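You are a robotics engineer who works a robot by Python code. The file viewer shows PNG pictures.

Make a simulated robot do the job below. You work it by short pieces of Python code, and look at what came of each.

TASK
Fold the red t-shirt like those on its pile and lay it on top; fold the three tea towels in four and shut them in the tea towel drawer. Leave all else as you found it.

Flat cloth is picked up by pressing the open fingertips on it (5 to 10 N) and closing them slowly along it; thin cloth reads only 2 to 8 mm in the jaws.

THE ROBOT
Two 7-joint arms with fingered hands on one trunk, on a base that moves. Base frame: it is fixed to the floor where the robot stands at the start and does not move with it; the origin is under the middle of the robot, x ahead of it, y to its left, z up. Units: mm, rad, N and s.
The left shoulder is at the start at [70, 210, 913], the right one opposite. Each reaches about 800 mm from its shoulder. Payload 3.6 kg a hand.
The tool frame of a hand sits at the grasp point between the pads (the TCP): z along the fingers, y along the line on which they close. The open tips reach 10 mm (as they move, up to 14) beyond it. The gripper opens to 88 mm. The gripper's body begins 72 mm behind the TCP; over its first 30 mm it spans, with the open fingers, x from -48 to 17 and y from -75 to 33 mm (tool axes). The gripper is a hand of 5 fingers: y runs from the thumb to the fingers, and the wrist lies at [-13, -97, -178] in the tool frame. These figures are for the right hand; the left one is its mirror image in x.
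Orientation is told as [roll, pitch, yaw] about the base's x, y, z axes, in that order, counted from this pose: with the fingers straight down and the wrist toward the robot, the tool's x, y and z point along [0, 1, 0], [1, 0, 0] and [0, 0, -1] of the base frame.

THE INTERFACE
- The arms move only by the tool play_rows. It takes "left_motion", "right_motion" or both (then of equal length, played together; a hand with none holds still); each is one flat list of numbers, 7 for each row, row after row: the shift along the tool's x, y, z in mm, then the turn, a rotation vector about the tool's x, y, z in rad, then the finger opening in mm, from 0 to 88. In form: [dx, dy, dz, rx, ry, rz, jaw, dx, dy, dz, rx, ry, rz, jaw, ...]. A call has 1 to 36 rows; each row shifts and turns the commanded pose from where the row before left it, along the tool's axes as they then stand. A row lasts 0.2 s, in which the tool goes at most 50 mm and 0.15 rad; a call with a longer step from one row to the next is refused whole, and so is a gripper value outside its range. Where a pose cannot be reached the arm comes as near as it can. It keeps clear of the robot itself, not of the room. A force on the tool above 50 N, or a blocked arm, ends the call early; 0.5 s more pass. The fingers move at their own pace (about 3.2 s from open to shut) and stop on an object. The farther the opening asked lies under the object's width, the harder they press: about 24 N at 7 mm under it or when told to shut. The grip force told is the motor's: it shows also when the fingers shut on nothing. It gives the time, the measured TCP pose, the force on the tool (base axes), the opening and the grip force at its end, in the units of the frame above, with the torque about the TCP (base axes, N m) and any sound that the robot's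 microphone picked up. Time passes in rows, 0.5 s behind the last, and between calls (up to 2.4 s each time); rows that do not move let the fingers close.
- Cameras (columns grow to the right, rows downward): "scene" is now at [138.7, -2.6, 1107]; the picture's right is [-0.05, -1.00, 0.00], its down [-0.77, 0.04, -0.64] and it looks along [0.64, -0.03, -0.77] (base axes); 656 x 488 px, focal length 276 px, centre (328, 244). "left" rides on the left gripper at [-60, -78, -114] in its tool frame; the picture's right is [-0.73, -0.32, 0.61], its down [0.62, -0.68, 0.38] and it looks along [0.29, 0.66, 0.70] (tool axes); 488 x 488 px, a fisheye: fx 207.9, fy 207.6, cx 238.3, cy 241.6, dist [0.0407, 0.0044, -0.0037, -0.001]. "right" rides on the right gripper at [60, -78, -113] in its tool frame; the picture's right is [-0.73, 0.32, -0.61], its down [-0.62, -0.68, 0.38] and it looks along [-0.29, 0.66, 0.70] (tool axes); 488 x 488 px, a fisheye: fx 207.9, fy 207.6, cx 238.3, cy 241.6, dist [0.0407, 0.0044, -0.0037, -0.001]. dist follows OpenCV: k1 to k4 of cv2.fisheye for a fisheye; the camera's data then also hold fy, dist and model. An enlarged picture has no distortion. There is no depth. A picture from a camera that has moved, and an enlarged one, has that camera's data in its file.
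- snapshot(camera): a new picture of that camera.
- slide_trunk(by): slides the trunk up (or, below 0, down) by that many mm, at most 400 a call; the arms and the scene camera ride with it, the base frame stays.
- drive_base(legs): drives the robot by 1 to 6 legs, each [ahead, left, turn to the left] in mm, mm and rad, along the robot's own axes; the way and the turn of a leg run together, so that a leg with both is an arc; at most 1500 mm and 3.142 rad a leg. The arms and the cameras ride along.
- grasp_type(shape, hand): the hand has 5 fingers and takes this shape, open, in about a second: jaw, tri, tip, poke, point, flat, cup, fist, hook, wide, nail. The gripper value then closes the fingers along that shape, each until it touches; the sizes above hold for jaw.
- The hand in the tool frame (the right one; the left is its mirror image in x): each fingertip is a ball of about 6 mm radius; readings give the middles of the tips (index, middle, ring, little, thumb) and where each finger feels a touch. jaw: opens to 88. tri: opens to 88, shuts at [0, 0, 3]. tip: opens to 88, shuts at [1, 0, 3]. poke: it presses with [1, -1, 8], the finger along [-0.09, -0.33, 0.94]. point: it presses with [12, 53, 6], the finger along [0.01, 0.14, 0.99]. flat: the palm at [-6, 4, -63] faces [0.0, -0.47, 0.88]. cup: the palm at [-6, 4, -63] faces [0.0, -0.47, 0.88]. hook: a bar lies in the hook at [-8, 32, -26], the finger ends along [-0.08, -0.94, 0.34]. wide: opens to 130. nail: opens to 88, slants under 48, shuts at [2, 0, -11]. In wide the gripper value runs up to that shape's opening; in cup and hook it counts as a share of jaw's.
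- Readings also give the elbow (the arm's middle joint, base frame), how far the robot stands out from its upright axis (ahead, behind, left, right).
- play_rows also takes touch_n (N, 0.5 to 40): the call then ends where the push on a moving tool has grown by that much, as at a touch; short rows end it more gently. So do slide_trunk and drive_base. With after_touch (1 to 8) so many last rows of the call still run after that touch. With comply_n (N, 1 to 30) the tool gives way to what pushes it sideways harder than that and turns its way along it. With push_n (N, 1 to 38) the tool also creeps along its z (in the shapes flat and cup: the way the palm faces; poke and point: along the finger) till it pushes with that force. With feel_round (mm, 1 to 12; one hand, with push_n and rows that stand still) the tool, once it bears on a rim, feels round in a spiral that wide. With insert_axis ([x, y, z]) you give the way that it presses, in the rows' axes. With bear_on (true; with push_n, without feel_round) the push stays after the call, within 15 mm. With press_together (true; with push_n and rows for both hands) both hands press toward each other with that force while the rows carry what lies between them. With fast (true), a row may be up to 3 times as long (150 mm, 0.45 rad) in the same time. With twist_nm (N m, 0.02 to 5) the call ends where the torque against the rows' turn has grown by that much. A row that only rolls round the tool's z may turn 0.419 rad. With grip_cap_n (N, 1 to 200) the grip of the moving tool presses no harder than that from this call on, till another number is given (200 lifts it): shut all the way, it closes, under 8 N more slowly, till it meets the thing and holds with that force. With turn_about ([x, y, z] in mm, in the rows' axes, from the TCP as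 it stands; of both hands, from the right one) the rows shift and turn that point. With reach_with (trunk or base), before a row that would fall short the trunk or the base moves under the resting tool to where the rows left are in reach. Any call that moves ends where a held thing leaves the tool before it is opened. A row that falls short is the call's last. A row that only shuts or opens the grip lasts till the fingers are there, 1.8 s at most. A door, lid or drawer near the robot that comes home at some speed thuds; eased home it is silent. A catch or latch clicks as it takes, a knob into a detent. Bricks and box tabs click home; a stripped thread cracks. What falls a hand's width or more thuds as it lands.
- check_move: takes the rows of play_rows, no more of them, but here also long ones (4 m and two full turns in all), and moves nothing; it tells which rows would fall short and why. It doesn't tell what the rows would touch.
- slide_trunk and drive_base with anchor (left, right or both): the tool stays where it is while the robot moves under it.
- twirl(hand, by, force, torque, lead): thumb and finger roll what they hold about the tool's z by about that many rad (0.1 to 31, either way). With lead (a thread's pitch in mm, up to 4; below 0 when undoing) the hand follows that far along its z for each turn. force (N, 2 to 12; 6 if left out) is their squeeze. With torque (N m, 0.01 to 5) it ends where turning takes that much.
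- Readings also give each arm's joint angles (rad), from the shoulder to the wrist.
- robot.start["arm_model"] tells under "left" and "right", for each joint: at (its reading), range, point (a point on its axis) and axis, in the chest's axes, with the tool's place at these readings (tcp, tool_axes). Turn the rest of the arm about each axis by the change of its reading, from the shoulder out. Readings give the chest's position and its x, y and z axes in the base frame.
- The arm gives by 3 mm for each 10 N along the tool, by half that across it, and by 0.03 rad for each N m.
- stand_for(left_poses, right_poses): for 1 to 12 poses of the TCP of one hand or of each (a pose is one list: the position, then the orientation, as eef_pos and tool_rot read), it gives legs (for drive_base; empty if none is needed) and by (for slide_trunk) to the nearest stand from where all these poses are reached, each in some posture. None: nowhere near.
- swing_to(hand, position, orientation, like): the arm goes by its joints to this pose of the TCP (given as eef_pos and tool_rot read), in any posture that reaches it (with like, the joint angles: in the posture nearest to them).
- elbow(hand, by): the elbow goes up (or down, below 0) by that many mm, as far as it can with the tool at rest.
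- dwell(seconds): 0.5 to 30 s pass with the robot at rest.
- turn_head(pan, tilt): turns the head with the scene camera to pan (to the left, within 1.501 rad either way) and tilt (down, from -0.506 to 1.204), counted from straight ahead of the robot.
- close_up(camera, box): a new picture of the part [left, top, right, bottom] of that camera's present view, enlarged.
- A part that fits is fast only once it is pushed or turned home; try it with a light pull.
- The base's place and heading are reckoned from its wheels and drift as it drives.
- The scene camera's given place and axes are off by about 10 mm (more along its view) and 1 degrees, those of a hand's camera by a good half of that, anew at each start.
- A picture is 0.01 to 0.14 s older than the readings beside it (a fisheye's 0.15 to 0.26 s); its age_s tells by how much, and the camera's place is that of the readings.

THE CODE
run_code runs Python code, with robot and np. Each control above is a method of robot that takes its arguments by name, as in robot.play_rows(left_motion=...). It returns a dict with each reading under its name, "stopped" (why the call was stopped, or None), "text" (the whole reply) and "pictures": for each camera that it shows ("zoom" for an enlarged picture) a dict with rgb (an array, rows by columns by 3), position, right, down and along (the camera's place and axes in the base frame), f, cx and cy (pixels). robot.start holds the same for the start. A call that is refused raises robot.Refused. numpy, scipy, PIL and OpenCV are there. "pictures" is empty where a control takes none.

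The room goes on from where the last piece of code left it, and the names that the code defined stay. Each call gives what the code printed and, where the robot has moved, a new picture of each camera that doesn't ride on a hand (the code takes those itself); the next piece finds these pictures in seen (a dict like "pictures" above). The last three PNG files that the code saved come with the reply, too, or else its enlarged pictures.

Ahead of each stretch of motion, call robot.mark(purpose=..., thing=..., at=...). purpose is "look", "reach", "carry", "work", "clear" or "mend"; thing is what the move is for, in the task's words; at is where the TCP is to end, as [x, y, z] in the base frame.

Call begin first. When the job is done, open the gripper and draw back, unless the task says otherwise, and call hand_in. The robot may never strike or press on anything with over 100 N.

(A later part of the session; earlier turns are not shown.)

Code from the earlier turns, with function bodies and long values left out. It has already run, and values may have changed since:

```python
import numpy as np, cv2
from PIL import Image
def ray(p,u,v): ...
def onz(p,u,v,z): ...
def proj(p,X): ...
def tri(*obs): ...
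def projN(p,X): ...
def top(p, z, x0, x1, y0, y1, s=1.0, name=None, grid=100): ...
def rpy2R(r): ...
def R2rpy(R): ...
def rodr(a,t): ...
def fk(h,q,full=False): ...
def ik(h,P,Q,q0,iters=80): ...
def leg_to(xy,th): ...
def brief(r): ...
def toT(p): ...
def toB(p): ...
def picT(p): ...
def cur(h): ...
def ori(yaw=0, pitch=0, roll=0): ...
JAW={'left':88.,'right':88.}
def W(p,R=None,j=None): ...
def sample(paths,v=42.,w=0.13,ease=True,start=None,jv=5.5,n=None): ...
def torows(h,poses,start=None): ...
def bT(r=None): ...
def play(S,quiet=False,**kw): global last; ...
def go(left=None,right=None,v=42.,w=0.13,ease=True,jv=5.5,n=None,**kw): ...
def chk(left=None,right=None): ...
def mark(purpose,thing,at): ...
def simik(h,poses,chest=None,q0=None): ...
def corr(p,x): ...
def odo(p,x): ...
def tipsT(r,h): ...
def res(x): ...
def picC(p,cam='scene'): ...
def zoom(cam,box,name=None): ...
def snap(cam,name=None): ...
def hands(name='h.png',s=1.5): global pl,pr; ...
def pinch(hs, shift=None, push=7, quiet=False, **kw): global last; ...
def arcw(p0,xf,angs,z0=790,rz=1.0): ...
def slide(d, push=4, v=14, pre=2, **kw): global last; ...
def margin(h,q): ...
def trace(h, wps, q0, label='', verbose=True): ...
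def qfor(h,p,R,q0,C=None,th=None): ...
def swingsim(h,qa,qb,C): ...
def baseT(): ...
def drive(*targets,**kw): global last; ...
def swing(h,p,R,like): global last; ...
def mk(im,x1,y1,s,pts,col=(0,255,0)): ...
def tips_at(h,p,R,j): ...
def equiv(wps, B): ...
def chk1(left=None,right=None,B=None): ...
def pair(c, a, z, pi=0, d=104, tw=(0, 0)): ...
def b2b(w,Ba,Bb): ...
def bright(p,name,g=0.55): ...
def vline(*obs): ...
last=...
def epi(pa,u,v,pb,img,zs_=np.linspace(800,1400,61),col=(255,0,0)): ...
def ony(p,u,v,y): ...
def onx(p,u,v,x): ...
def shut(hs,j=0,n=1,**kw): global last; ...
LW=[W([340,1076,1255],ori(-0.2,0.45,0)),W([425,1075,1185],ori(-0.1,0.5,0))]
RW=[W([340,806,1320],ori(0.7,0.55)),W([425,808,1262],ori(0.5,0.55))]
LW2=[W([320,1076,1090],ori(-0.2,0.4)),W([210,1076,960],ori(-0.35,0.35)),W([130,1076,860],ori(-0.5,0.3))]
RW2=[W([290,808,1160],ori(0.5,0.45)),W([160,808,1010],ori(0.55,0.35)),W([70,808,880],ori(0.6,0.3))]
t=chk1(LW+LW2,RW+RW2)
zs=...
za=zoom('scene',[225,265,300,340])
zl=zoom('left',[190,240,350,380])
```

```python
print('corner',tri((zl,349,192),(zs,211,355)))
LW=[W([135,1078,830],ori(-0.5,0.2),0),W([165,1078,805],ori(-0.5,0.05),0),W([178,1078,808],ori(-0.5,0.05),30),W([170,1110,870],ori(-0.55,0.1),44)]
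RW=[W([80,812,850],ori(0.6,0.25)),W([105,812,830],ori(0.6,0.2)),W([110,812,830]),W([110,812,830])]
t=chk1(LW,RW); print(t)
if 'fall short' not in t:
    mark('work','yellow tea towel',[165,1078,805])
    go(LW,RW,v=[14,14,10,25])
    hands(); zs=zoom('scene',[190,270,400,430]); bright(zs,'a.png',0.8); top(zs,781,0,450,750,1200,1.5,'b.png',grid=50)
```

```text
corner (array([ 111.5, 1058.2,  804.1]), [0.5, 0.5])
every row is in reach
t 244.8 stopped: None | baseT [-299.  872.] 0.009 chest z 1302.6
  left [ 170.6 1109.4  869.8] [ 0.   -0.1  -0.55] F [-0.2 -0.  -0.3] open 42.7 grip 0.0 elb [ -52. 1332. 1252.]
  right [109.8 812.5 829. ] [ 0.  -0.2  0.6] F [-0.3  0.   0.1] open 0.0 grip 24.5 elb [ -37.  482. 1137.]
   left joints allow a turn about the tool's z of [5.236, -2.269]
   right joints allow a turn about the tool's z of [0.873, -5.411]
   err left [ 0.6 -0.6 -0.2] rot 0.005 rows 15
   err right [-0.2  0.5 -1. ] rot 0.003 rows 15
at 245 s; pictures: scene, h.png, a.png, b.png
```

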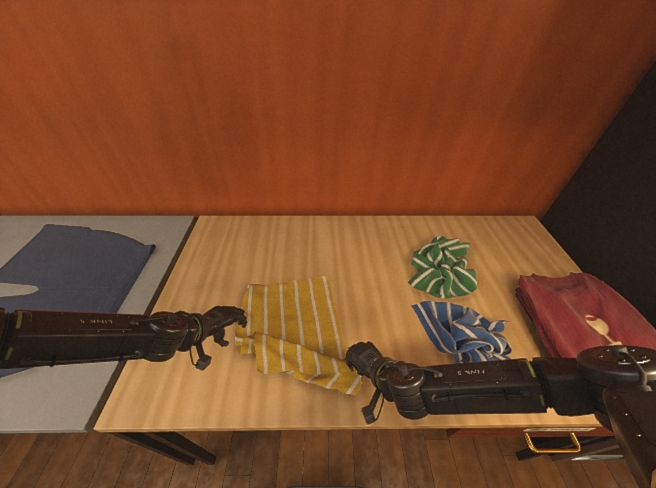

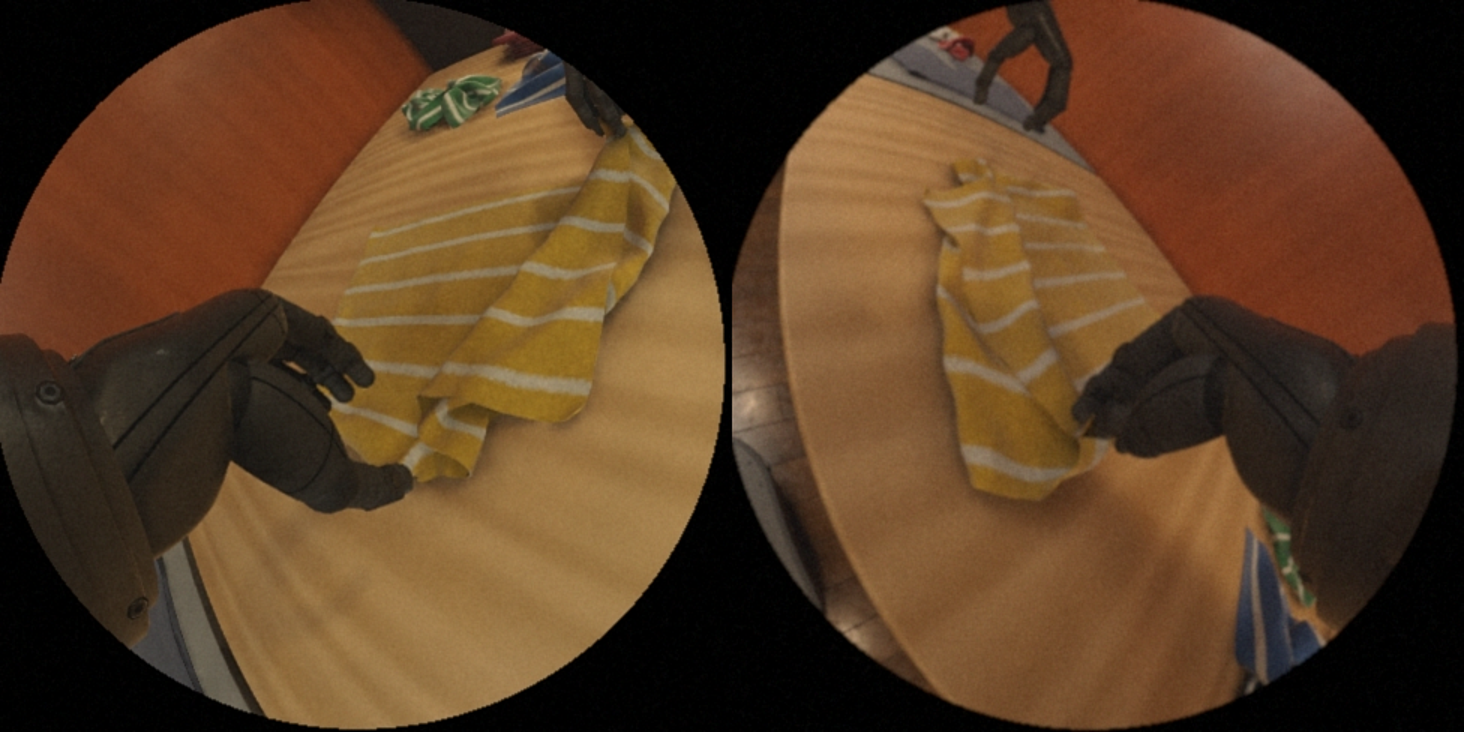

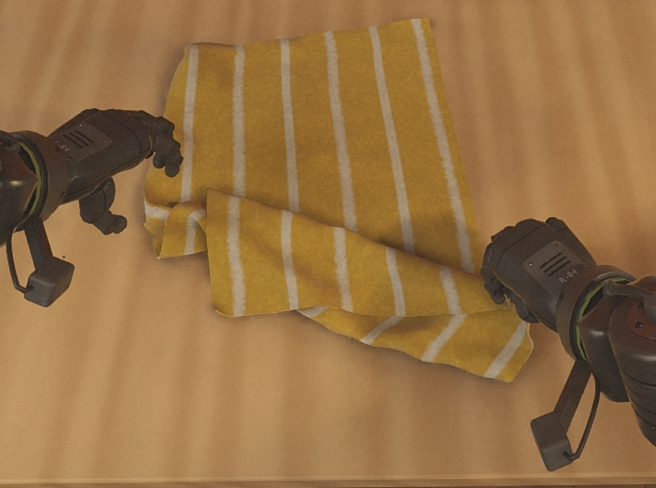

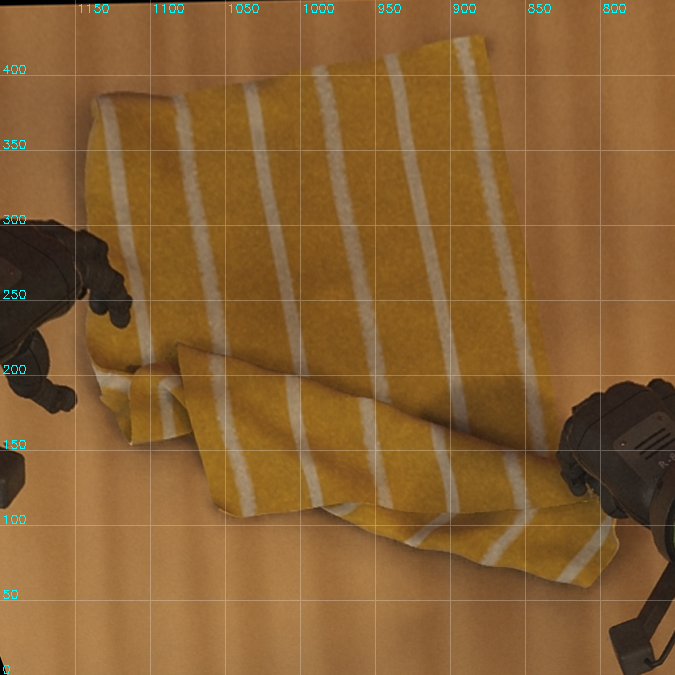

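```python
def bythumb(t,R,j): return np.array(t,float)-R@np.array([0,-(j/2+6),2.])
j=38; Ra=ori(-0.7,0.3); Rb=ori(-0.7,0.1)
th0=np.array([119,1046]); th1=th0+np.array([-42,22])
mark('reach','yellow tea towel',bythumb([*th1,787],Rb,j))
go(left=[W(bythumb([*th0,825],Ra,j)+[0,8,0],Ra,j),W(bythumb([*th0,803],Ra,j),Ra,j)],v=25,quiet=True)
go(left=[W(bythumb([*th0,780],Ra,j))],v=4,ease=False,touch_n=3)
p=cur('left')[0]; zt=(p+Ra@np.array([0,-(j/2+6),2.]))[2]; print('thumb z',zt)
go(left=[W(bythumb([*th1,zt],Ra,j),Ra,j),W(bythumb([*th1,zt],Rb,j),Rb,j)],v=12,w=0.07,push_n=3)
hands(); zs=zoom('scene',[190,270,400,430]); bright(zs,'a.png',0.8)
```

```text
t 248.8 stopped: stopped in row 6 (left hand): the force on the tool changed by as much as was asked; the commanded pose now lies on the row's line, as far along as the tool got | baseT [-299.  872.] 0.009 chest z 1303.1
  left [ 138.  1031.   798.3] [-0.01 -0.29 -0.7 ] F [-0.6 -0.3  0.9] open 37.8 grip 0.1 elb [ -86. 1307. 1145.]
  right [110.2 812.7 829.3] [ 0.  -0.2  0.6] F [-0.2  0.1  0.1] open 0.0 grip 24.3 elb [ -36.  482. 1137.]
   left joints allow a turn about the tool's z of [4.887, -1.571]
   stopped in row 6 (left hand) the force on the tool changed by as much as was asked; the commanded pose now lies on the row's line, as far along as the tool got
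   err left [1.2 0.  9. ] rot 0.002 rows 6
thumb z 789.0013218552152
t 251.1 stopped: None | baseT [-299.  872.] 0.009 chest z 1303.0
  left [  95.9 1051.5  791.9] [ 0.  -0.1 -0.7] F [-0.  -0.4 -0.2] open 29.4 grip 0.0 elb [ -67. 1314. 1176.]
  right [109.4 812.8 829.6] [ 0.  -0.2  0.6] F [-0.   0.2  0. ] open 0.0 grip 24.3 elb [ -37.  482. 1137.]
   left joints allow a turn about the tool's z of [4.887, -1.222]
   err left [ 0.  -0.6 -1.6] rot 0.003 rows 8
at 252 s; pictures: scene, h.png, a.png
```

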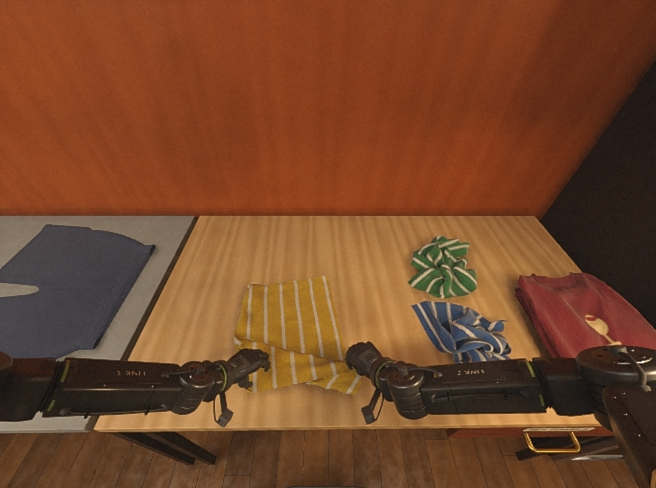

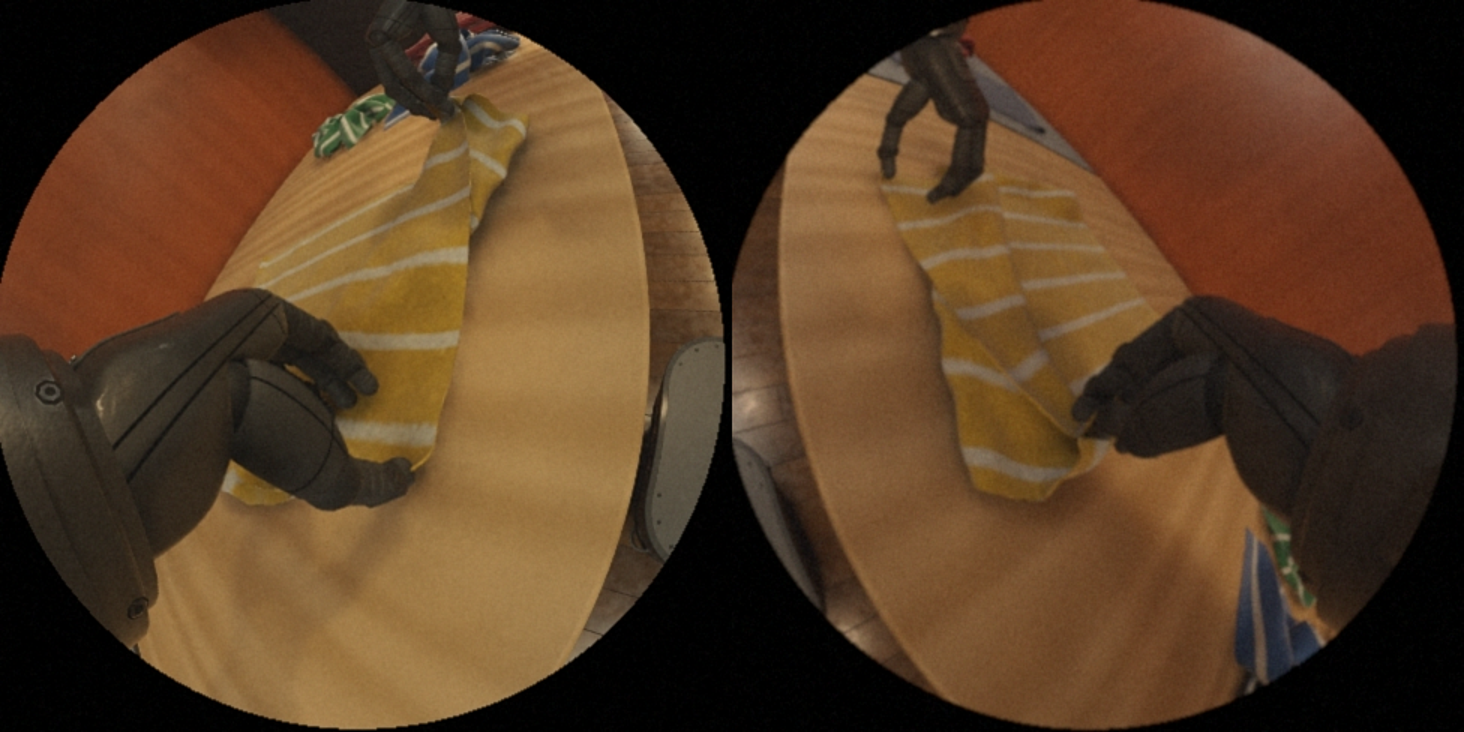

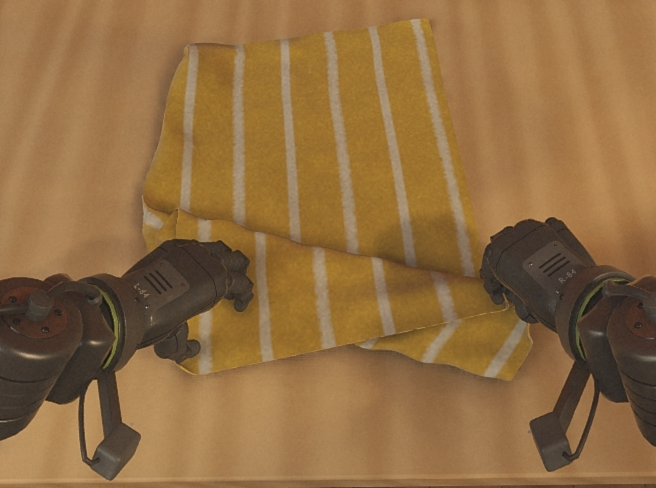

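```python
pinch(['left'],{'left':0.6},push=8)
print(last['left_fingertips'])
zl=zoom('left',[170,190,330,350]); bright(zl,'b.png',0.7)
```

```text
t 254.8 stopped: None | baseT [-299.  872.] 0.009 chest z 1303.1
  left [ 105.  1044.3  790. ] [ 0.  -0.1 -0.7] F [0.9 0.7 5.9] open 0.0 grip 24.3 elb [ -60. 1307. 1173.]
  right [109.5 812.6 829.6] [ 0.  -0.2  0.6] F [-0.2 -0.2  0. ] open 0.0 grip 24.3 elb [ -36.  482. 1137.]
   left_mean force [-2.14, 1.42, 10.06]
   right_mean force [0.09, -0.02, 0.08]
   left joints allow a turn about the tool's z of [5.061, -1.222]
[[-4.1, 5.3, 4.0], [8.2, -0.5, 3.4], [22.6, -1.5, -0.1], [36.3, 1.7, -10.9], [1.7, 1.9, 1.3]]
at 255 s; pictures: scene, b.png
```

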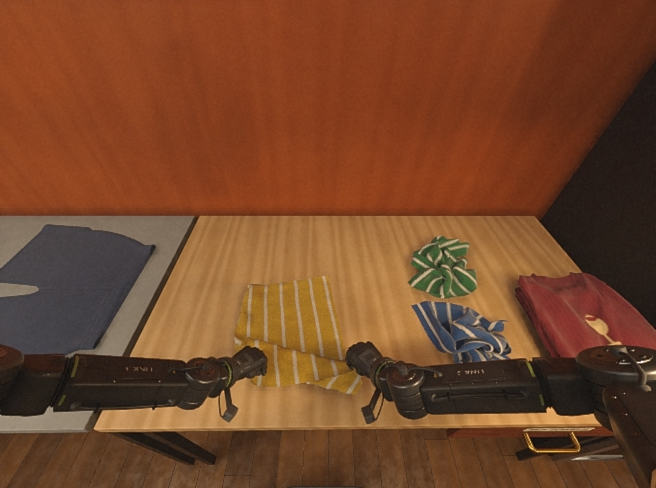

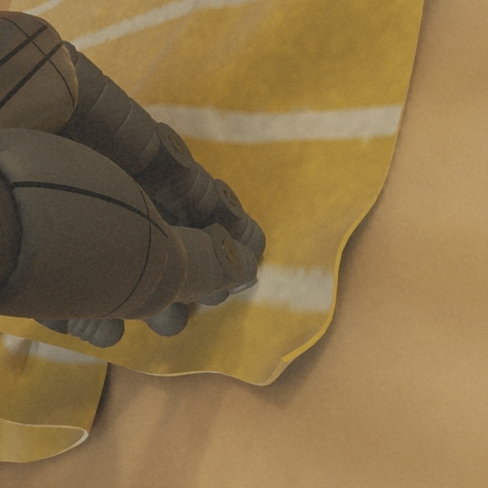

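```python
def pinch(hs,shift=None,push=10,step=3.2,**kw):
    global last
    j0=max(JAW[h] for h in hs); n=max(1,int(np.floor((j0-13)/step)))
    d={}
    for h in hs:
        s=(shift or {}).get(h,0); j=JAW[h]; rows=[0,0,0,0,0,0,j]*3
        for jj in np.linspace(j,13,n+1)[1:]: rows+=[0,s*(j-13)/n/2,0,0,0,0,jj]
        rows+=[0,s*1.5,0,0,0,0,0]*2+[0,0,0,0,0,0,0]*2
        d[h+'_motion']=[float(x) for x in rows]; JAW[h]=0.
    last=robot.play_rows(**d,push_n=push,**kw); bT()
    for h in hs: print('  tips',h,last[h+'_fingertips'])
def preview(p,z,c,cand,name='a.png',r=70,s=4):
    ims=[mk(top(q,z,c[0]-r,c[0]+r,c[1]-r,c[1]+r,s,grid=20),c[0]+r,c[1]+r,s,cand) for q in p]
    Image.fromarray(np.hstack(ims)).save(name)
mark('mend','yellow tea towel',[100,1047,791])
go(left=[W([100,1047,806],ori(-0.7,0.12),14),W([100,1047,812],ori(-0.7,0.12),48)],v=8,ease=False)
zl=zoom('left',[170,190,340,360]); zs=zoom('scene',[220,330,310,410])
preview([zl,zs],782,(100,1050),tips_at('left',[100,1047,792],ori(-0.7,0.12),48))
```

```text
t 258.0 stopped: None | baseT [-299.  872.] 0.009 chest z 1303.2
  left [  99.8 1047.3  810. ] [ 0.   -0.12 -0.71] F [-0.   0.2  0.3] open 46.5 grip 0.0 elb [ -68. 1319. 1185.]
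  right [109.6 812.7 829.6] [ 0.  -0.2  0.6] F [0.1 0.2 0.1] open 0.0 grip 24.5 elb [ -37.  482. 1137.]
   left joints allow a turn about the tool's z of [4.887, -1.222]
   err left [-0.2  0.3 -2. ] rot 0.008 rows 9
at 258 s; pictures: scene, a.png
```

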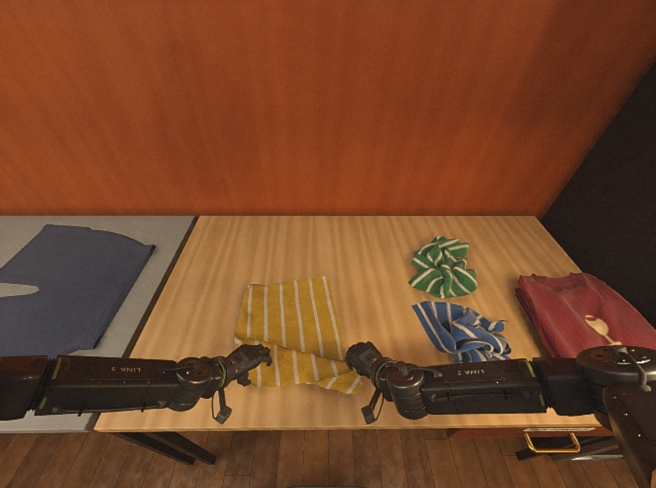

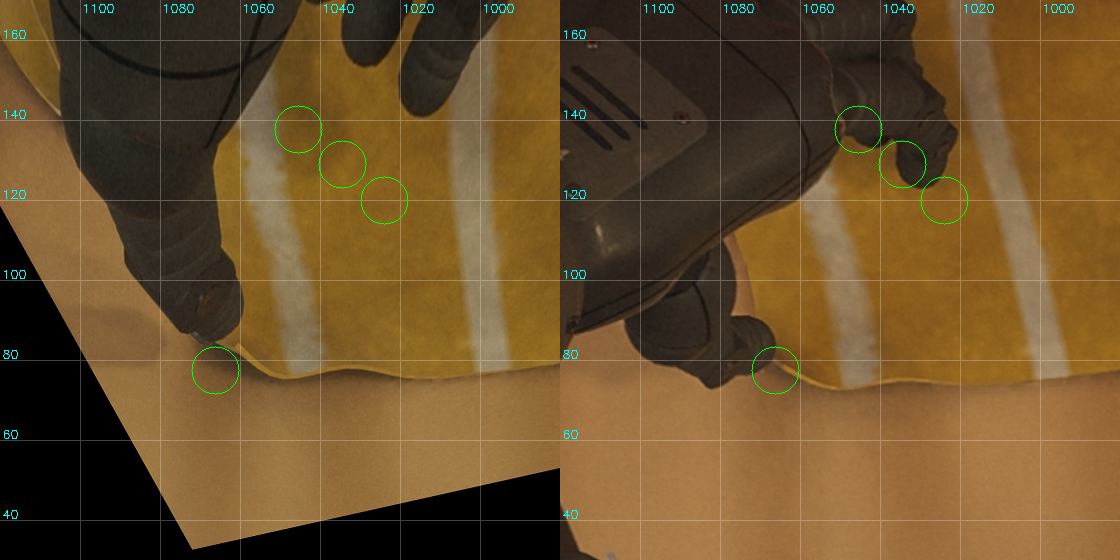

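```python
Rb=ori(-0.9,0.12)
go(left=[W([110,1031,803],Rb,48)],v=10,quiet=True)
go(left=[W([110,1031,783])],v=4,ease=False,touch_n=3,quiet=True)
pinch(['left'],{'left':0.6},push=10)
zl=zoom('left',[170,190,330,350]); bright(zl,'b.png',0.7)
```

```text
t 265.6 stopped: stopped in row 17 (left hand): the held thing left the tool; the commanded pose is now the measured one | baseT [-299.  872.] 0.009 chest z 1303.0
  left [ 119.9 1019.4  790.2] [-0.   -0.13 -0.89] F [-1.4 -0.3  4.1] open 0.0 grip 0.0 elb [ -45. 1292. 1169.]
  right [109.5 812.6 829.6] [ 0.  -0.2  0.6] F [-0.3 -0.2 -0.3] open 0.0 grip 24.0 elb [ -37.  482. 1137.]
   left_mean force [0.62, 1.49, 10.21]
   right_mean force [-0.22, 0.0, -0.09]
   left joints allow a turn about the tool's z of [4.887, -1.571]
   stopped in row 17 (left hand) the held thing left the tool; the commanded pose is now the measured one
  tips left [[-4.7, 10.4, 4.5], [8.8, 3.7, 2.6], [22.0, 0.4, -0.4], [36.0, 0.4, -9.6], [-0.8, 3.9, 0.1]]
at 266 s; pictures: scene, b.png
```

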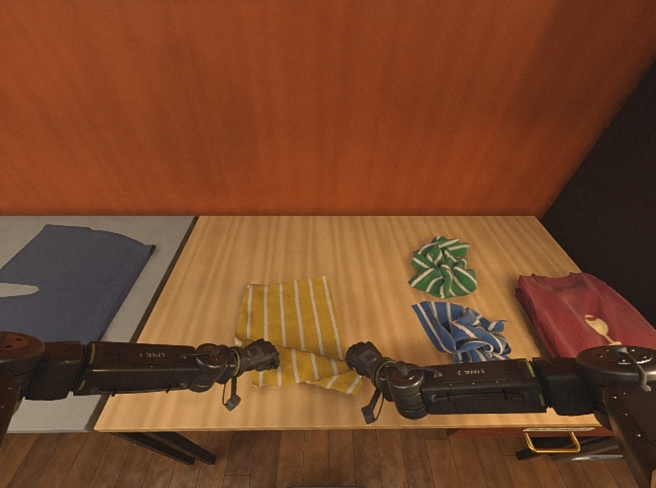

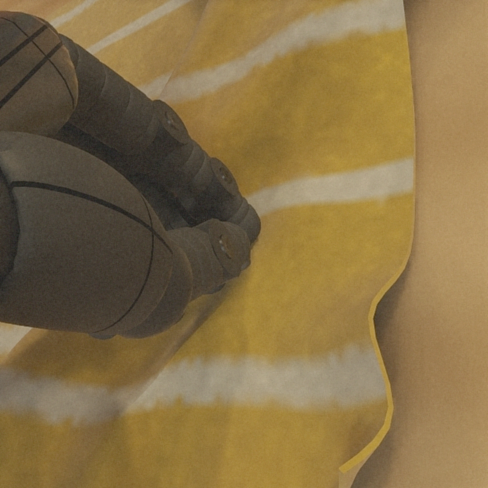

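```python
mark('reach','yellow tea towel',[388,903,792])
Rb=ori(-0.45,0.04)
LW=[W([135,1020,850],ori(-0.85,0.1),20),W([260,960,980],ori(-0.6,0.1),50),W([386,903,1015],Rb,66)]
t=chk1(LW); print(t)
if 'fall short' not in t:
    go(left=LW,v=35,quiet=True)
    last=robot.slide_trunk(by=-185,anchor='right'); bT()
    zl=zoom('left',[170,170,370,370]); zs=zoom('scene',[260,200,400,320]); bright(zl,'b.png',0.8)
    preview([zl,zs],781,(395,905),tips_at('left',[386,903,792],Rb,66))
```

```text
every row is in reach
t 272.8 stopped: None | baseT [-299.  872.] 0.009 chest z 1119.5
  left [386.4 902.8 829.2] [ 0.   -0.04 -0.45] F [-0.3  0.1  0.6] open 67.9 grip 0.0 elb [  79. 1125. 1113.]
  right [109.8 812.  830.2] [ 0.  -0.2  0.6] F [0.1 0.  0.1] open 0.0 grip 23.9 elb [ -16.  444. 1054.]
at 273 s; pictures: scene, b.png, a.png
```

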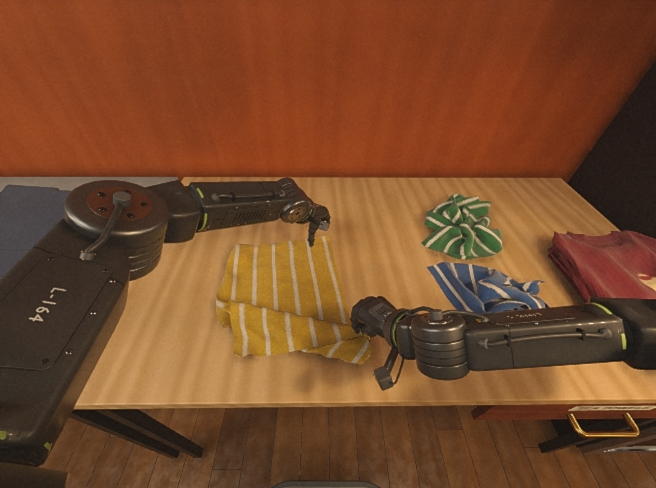

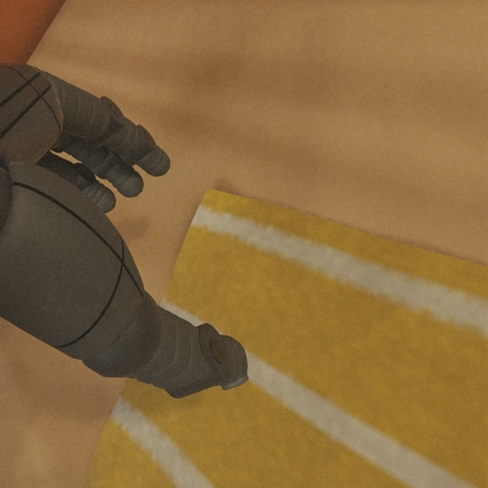

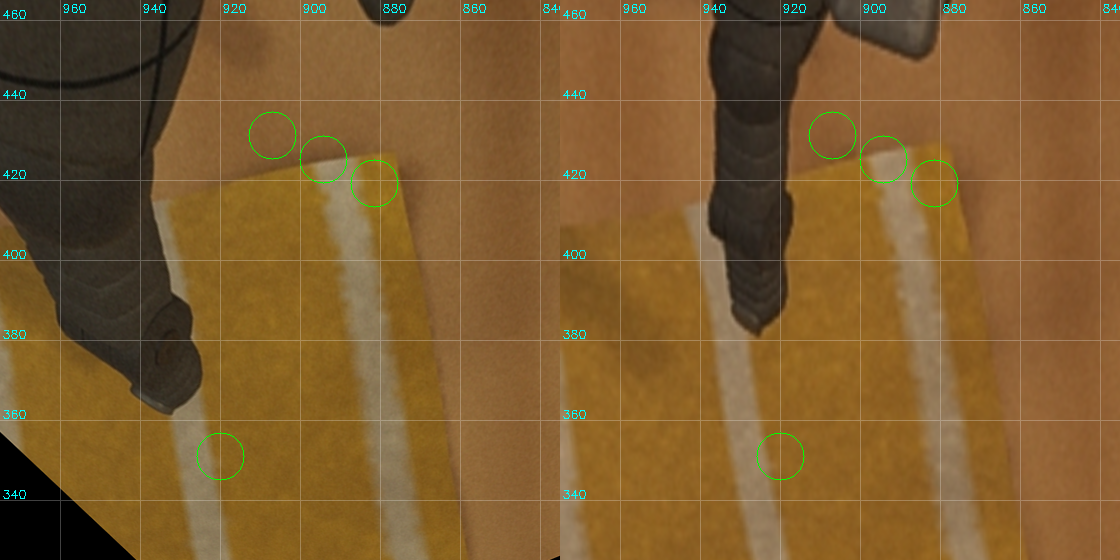

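```python
Rb=ori(-0.25,0.04)
go(left=[W([379,902,803],Rb,60)],v=12,quiet=True)
go(left=[W([379,902,783])],v=4,ease=False,touch_n=3)
print(last['left_fingertips'])
def closerows(h,js,push,s=0,pre=3):
    global last
    rows=[0,0,0,0,0,0,JAW[h]]*pre; j=JAW[h]
    for jj in js: rows+=[0,s*min(j-jj,5)/2,0,0,0,0,jj]; j=jj
    last=robot.play_rows(**{h+'_motion':[float(x) for x in rows]},push_n=push); JAW[h]=j; bT(); print(last[h+'_fingertips'])
z0=zoom('left',[170,190,330,350])
closerows('left',[57,54,51,48,45,42,39,36],6)
zl=zoom('left',[170,190,330,350]); Image.fromarray(np.hstack([z0['rgb'],zl['rgb']])).save('b.png')
zr=zoom('right',[150,130,290,270],'c.png')
```

```text
t 276.6 stopped: stopped in row 5 (left hand): the force on the tool changed by as much as was asked; the commanded pose now lies on the row's line, as far along as the tool got | baseT [-299.  872.] 0.009 chest z 1118.8
  left [378.9 902.4 791.5] [-0.   -0.04 -0.25] F [-0.2 -0.2  0.7] open 60.5 grip 0.1 elb [  78. 1117. 1088.]
  right [109.8 812.  829.7] [ 0.  -0.2  0.6] F [-0.1 -0.3  0.2] open 0.0 grip 23.3 elb [ -16.  444. 1053.]
   left joints allow a turn about the tool's z of [0.175, -1.047]
   stopped in row 5 (left hand) the force on the tool changed by as much as was asked; the commanded pose now lies on the row's line, as far along as the tool got
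   err left [-0.1  0.4  8.5] rot 0.003 rows 5
[[-4.6, 35.5, 3.3], [9.2, 35.8, 2.8], [22.7, 36.0, 0.3], [36.2, 38.7, -11.1], [0.2, -36.5, 3.0]]
t 278.6 stopped: stopped in row 6 (left hand): the held thing left the tool; the commanded pose is now the measured one | baseT [-299.  872.] 0.009 chest z 1118.8
  left [378.6 902.7 790.9] [-0.   -0.03 -0.25] F [ 1.  -0.3  3.7] open 54.9 grip 0.1 elb [  78. 1117. 1087.]
  right [109.8 812.  829.7] [ 0.  -0.2  0.6] F [-0.1 -0.  -0.1] open 0.0 grip 24.3 elb [ -16.  444. 1053.]
   left_mean force [-0.9, 0.19, 4.87]
   right_mean force [-0.19, -0.12, 0.26]
   left joints allow a turn about the tool's z of [0.175, -1.047]
   stopped in row 6 (left hand) the held thing left the tool; the commanded pose is now the measured one
[[-5.1, 31.3, 2.5], [8.2, 31.5, 2.6], [24.0, 31.9, 2.2], [36.3, 33.4, -9.6], [0.0, -36.8, 2.2]]
at 279 s; pictures: scene, b.png, c.png
```

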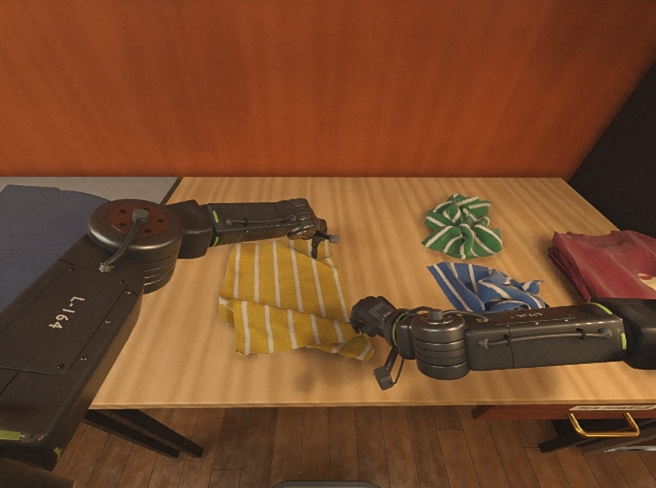

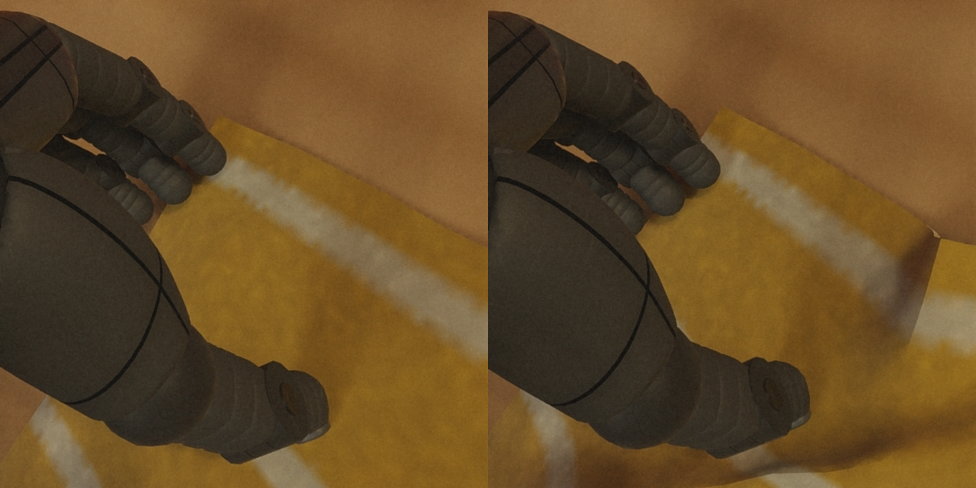

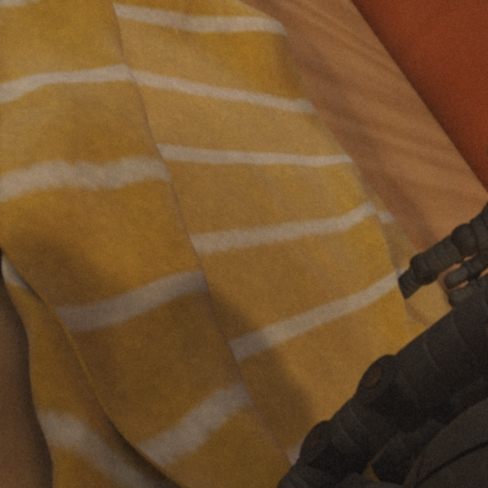

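```python
print(last['text'])
zl=zoom('left',[150,150,400,400]); bright(zl,'b.png',0.8); zs=zoom('scene',[200,200,400,380]); bright(zs,'a.png',0.8)
```

```text
clock: 278.6
left_eef_pos: [1122.7, 786.3, 790.9]
left_tool_rot: [-0.002, -0.03, -0.441]
left_ft_force: [0.9, -0.5, 3.7]
left_mean force: [-0.9, 0.19, 4.87]
left_ft_torque: [0.07, 0.16, 0.02]
left_opening: 54.9
left_finger_force: 0.1
left_shape: jaw
left_fingertips: [[-5.1, 31.3, 2.5], [8.2, 31.5, 2.6], [24.0, 31.9, 2.2], [36.3, 33.4, -9.6], [0.0, -36.8, 2.2]]
left_joint angles: [1.508, 0.19, -2.035, 1.049, 1.147, -0.627, 0.99]
left_elbow: [869.0, 1054.0, 1087.0]
right_eef_pos: [841.5, 748.9, 829.7]
right_tool_rot: [0.002, -0.203, 0.408]
right_ft_force: [-0.1, 0.0, -0.1]
right_mean force: [-0.19, -0.12, 0.26]
right_ft_torque: [-0.01, -0.04, -0.02]
right_opening: 0.0
right_finger_force: 24.3
right_shape: jaw
right_fingertips: [[5.8, 0.9, 2.2], [-11.8, 10.2, 6.0], [-22.8, -0.8, 1.0], [-35.6, 0.6, -10.3], [-4.8, 4.6, -1.2]]
right_joint angles: [1.299, 0.881, -1.841, 2.389, 0.262, -1.009, 1.307]
right_elbow: [648.0, 412.0, 1053.0]
left joints allow a turn about the tool's z of: [0.175, -1.047]
trunk travel left (down, up): [-655.0, 285.0]
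robot x, y, heading: [452.3, 886.4, -0.184]
stands out: [730.0, 270.0, 320.0, 500.0]
chest position: [458.9, 883.7, 1118.8]
chest axes: [[0.9826, -0.1856, -0.003], [0.1856, 0.9826, 0.0006], [0.0028, -0.0012, 1.0]]
head pan, tilt: [0.0, 0.798]
stopped in row 6 (left hand): the held thing left the tool; the commanded pose is now the measured one
at 279 s; pictures: b.png, a.png
```

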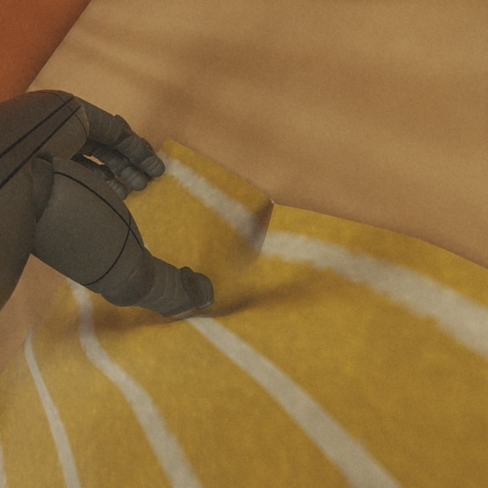

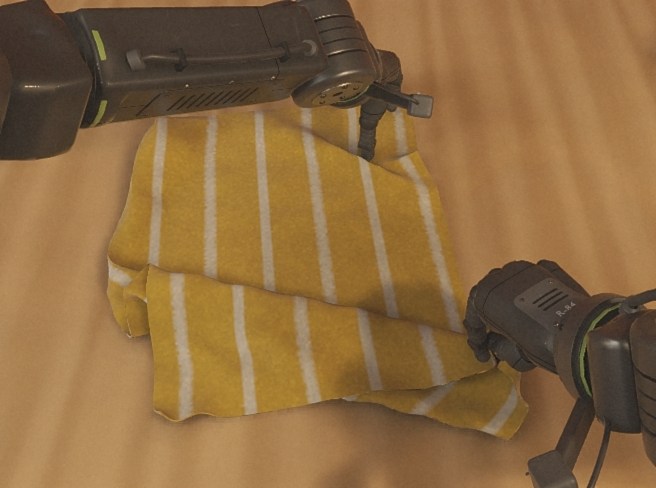

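```python
JAW['left']=51
closerows('left',[47,43,39,35,31,27],6,pre=0)
zl=zoom('left',[150,150,400,400]); bright(zl,'b.png',0.8)
```

```text
t 285.0 stopped: None | baseT [-299.  872.] 0.009 chest z 1118.9
  left [379.3 902.3 789.4] [-0.   -0.04 -0.25] F [ 1.  -0.7  8. ] open 17.5 grip 0.9 elb [  78. 1116. 1084.]
  right [109.3 811.9 829.9] [ 0.  -0.2  0.6] F [-0.1 -0.   0. ] open 0.0 grip 24.4 elb [ -16.  444. 1053.]
   left_mean force [0.58, -0.14, 5.49]
   right_mean force [-0.15, -0.18, 0.16]
   left joints allow a turn about the tool's z of [0.175, -1.047]
[[-4.7, 15.2, 2.5], [9.4, 15.0, 2.8], [22.5, 10.6, 1.6], [36.1, 12.1, -10.3], [-0.8, -7.8, 0.7]]
at 285 s; pictures: scene, b.png
```

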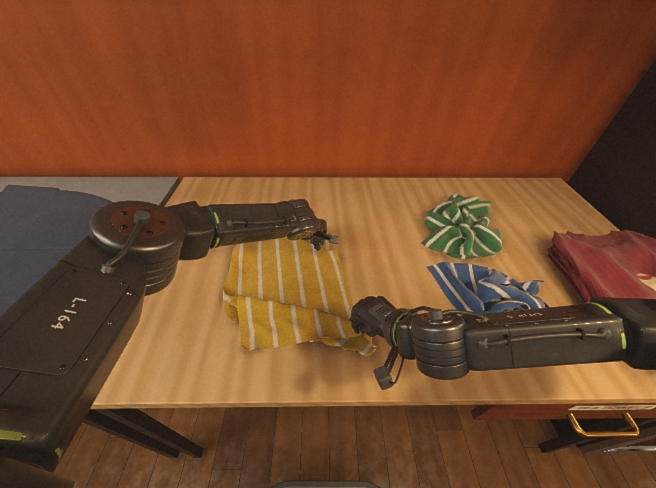

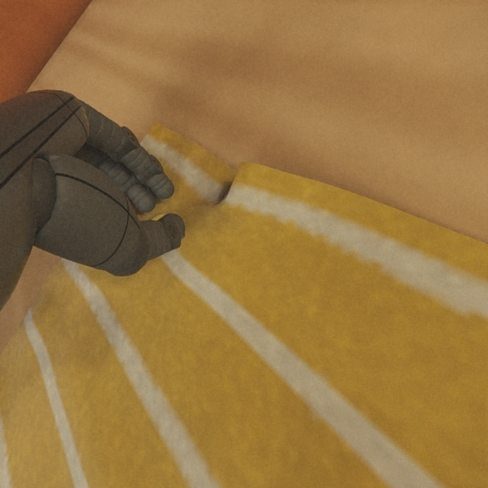

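```python
mark('mend','yellow tea towel',[392,893,791])
go(left=[W([384,899,803],ori(-0.2,0.02),30),W([392,893,810],ori(-0.1,0.02),60)],v=8,ease=False)
zl=zoom('left',[170,170,370,370]); zs=zoom('scene',[260,200,400,320]); bright(zl,'b.png',0.8)
preview([zl,zs],781,(400,895),tips_at('left',[392,893,792],ori(-0.1,0.02),60))
print(last['left_ft_torque'],last['left_ft_force'],last['left_fingertips'])
```

```text
t 287.2 stopped: None | baseT [-299.  872.] 0.009 chest z 1118.9
  left [392.  893.5 806.6] [ 0.   -0.02 -0.1 ] F [-0.1  0.3  0.1] open 60.5 grip 0.1 elb [  80. 1092. 1089.]
  right [109.7 811.9 829.8] [ 0.  -0.2  0.6] F [-0.2 -0.1  0.4] open 0.0 grip 23.7 elb [ -16.  444. 1053.]
   left joints allow a turn about the tool's z of [0.349, -0.698]
   err left [ 0.   0.5 -3.4] rot 0.002 rows 8
[-0.05, 0.0, -0.02] [0.0, 0.3, 0.1] [[-6.0, 36.0, 4.3], [8.9, 36.2, 3.6], [23.7, 36.3, 1.1], [35.6, 38.4, -11.4], [0.2, -36.6, 3.2]]
at 287 s; pictures: scene, b.png, a.png
```

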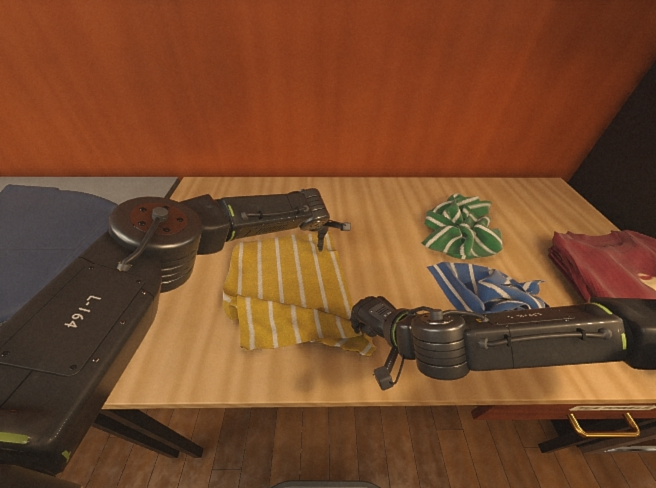

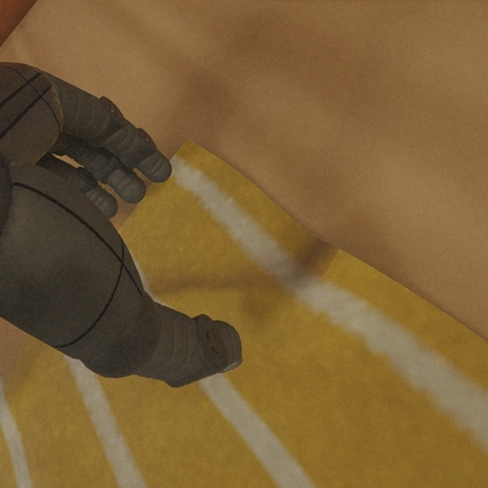

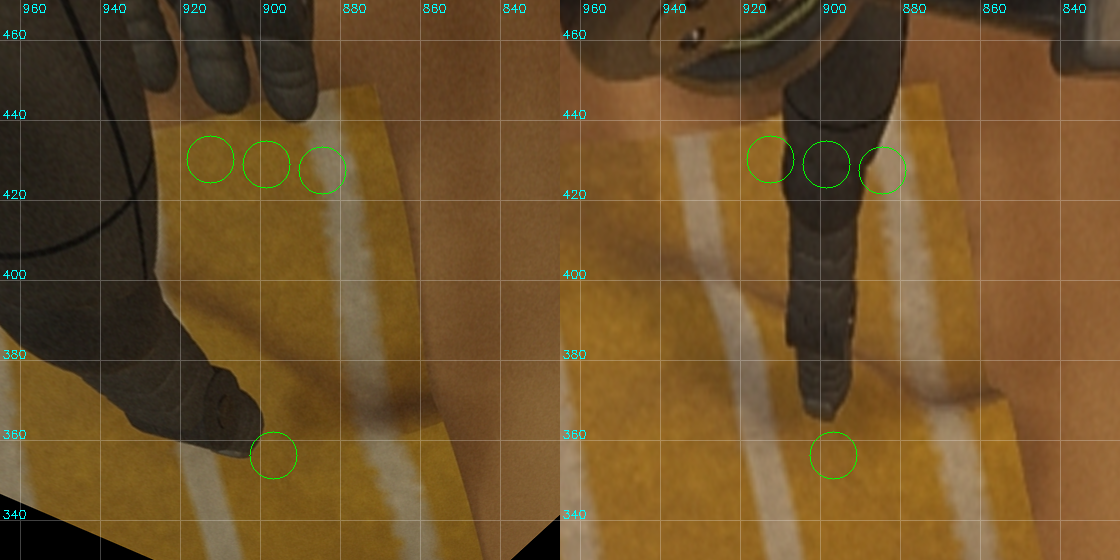

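```python
def share(h,F0,M0):
    R=rpy2R(last[h+'_tool_rot']); F=R.T@(np.array(last[h+'_ft_force'])-F0); M=R.T@(np.array(last[h+'_ft_torque'])-M0)
    t=np.array(last[h+'_fingertips']); yf=t[:2,1].mean(); yt=t[4,1]; N=-F[2]
    # Mx = y*Fz - z*Fy
    mx=M[0]+8*F[1]*1e-3; Nf=(-mx*1e3-N*yt)/(yf-yt)
    print(h,'N',round(N,1),'fingers',round(Nf,1),'thumb',round(N-Nf,1),'Fy',round(F[1],1),'tips',t[[0,1,4]].tolist())
go(left=[W([397,888,798],ori(-0.05,0.02),60)],v=8,quiet=True)
F0=np.array(last['left_ft_force']);M0=np.array(last['left_ft_torque']); print(F0,M0)
last=robot.play_rows(left_motion=[0,0,0,0,0,0,60.]*7,push_n=8); bT(); share('left',F0,M0)
```

```text
[-0.3  0.1  0.4] [-0.01 -0.02  0.02]
t 289.9 stopped: None | baseT [-299.  872.] 0.009 chest z 1119.0
  left [396.8 887.6 790.3] [ 0.   -0.01 -0.05] F [ 0.9 -0.1  9.5] open 60.5 grip 0.0 elb [  78. 1071. 1072.]
  right [109.2 811.7 829.8] [ 0.  -0.2  0.6] F [ 0.2 -0.4  0. ] open 0.0 grip 24.1 elb [ -16.  444. 1053.]
   left_mean force [0.38, -0.05, 3.89]
   right_mean force [-0.21, -0.23, 0.3]
   left joints allow a turn about the tool's z of [0.349, -0.524]
left N 9.1 fingers 0.5 thumb 8.6 Fy 1.4 tips [[-4.7, 36.4, 3.5], [8.9, 36.2, 3.6], [0.2, -36.6, 3.2]]
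at 290 s; pictures: scene
```

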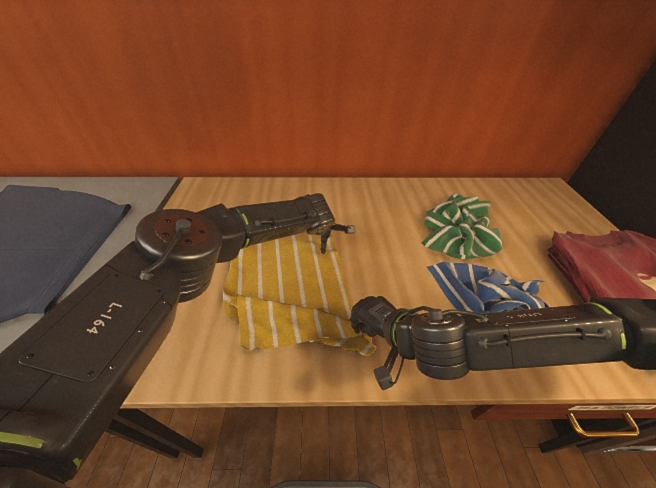

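```python
last=robot.play_rows(left_motion=[0,0,0,0.02,0,0,60.]+[0,0,0,0,0,0,60.]*4,push_n=8); bT(); share('left',F0,M0)
```

```text
t 291.2 stopped: None | baseT [-299.  872.] 0.009 chest z 1118.9
  left [397.8 887.6 790.2] [ 0.   -0.   -0.05] F [-0.9 -0.1  7.6] open 60.5 grip 0.1 elb [  78. 1068. 1071.]
  right [109.2 811.8 830. ] [ 0.  -0.2  0.6] F [-0.  -0.5  0.1] open 0.0 grip 23.9 elb [ -16.  444. 1053.]
   left_mean force [-0.8, 0.09, 7.43]
   right_mean force [-0.24, -0.31, 0.31]
   left joints allow a turn about the tool's z of [0.349, -0.524]
left N 7.2 fingers 6.6 thumb 0.6 Fy -0.6 tips [[-4.7, 36.4, 3.5], [8.8, 34.6, 2.6], [0.2, -36.6, 3.2]]
at 291 s; pictures: scene
```

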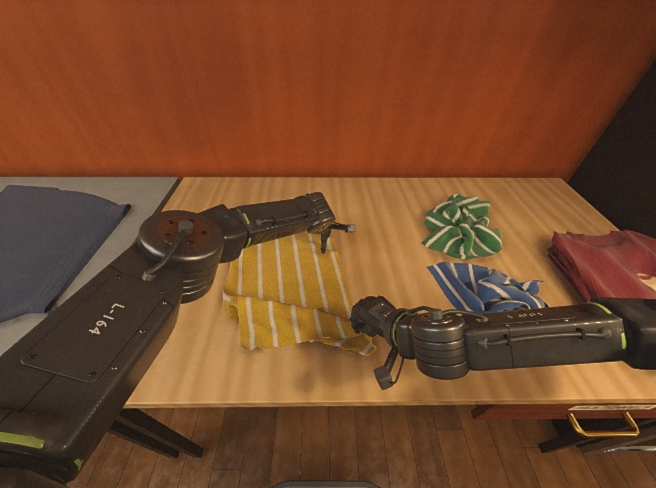

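```python
last=robot.play_rows(left_motion=[0,0,0,-0.011,0,0,60.]+[0,0,0,0,0,0,60.]*2,push_n=8); share('left',F0,M0)
closerows('left',[55,50,45,40,35],8,s=-1,pre=0); share('left',F0,M0)
zl=zoom('left',[170,170,370,370]); bright(zl,'b.png',0.8)
```

```text
left N 7.7 fingers 5.4 thumb 2.3 Fy -0.4 tips [[-4.7, 36.4, 3.5], [9.1, 35.1, 4.6], [0.4, -36.2, 3.3]]
t 294.0 stopped: None | baseT [-299.  872.] 0.009 chest z 1118.9
  left [384.9 887.5 790.6] [-0.   -0.01 -0.05] F [ 1.  -0.   9.9] open 35.0 grip 0.0 elb [  79. 1083. 1078.]
  right [109.1 811.8 830. ] [ 0.  -0.2  0.6] F [-0.2 -0.4 -0.1] open 0.0 grip 24.1 elb [ -16.  444. 1053.]
   left joints allow a turn about the tool's z of [0.524, -0.698]
[[-5.1, 24.1, 4.0], [9.1, 23.7, 2.9], [22.9, 22.7, 1.4], [36.4, 26.3, -9.9], [-0.5, -24.3, 2.2]]
left N 9.5 fingers 2.8 thumb 6.7 Fy 1.4 tips [[-5.1, 24.1, 4.0], [9.1, 23.7, 2.9], [-0.5, -24.3, 2.2]]
at 294 s; pictures: scene, b.png
```

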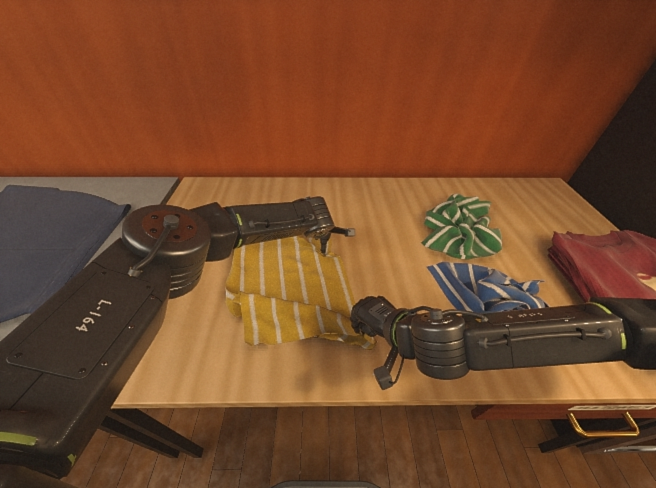

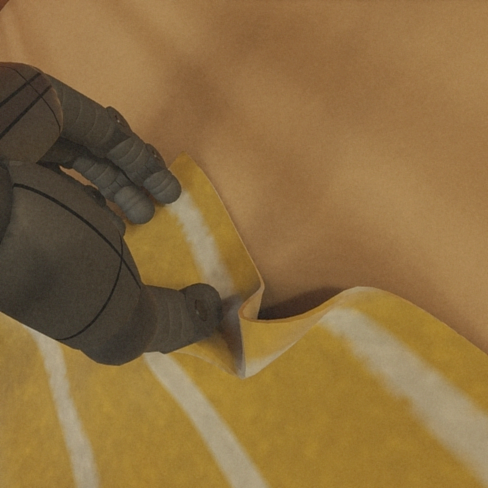

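```python
zs=zoom('scene',[290,220,365,280]); bright(zs,'a.png',0.7); zl=zoom('left',[220,250,320,350]); bright(zl,'b.png',0.7); zr=zoom('right',[215,180,275,240]); bright(zr,'c.png',0.7)
```

```text
at 294 s; pictures: a.png, b.png, c.png
```

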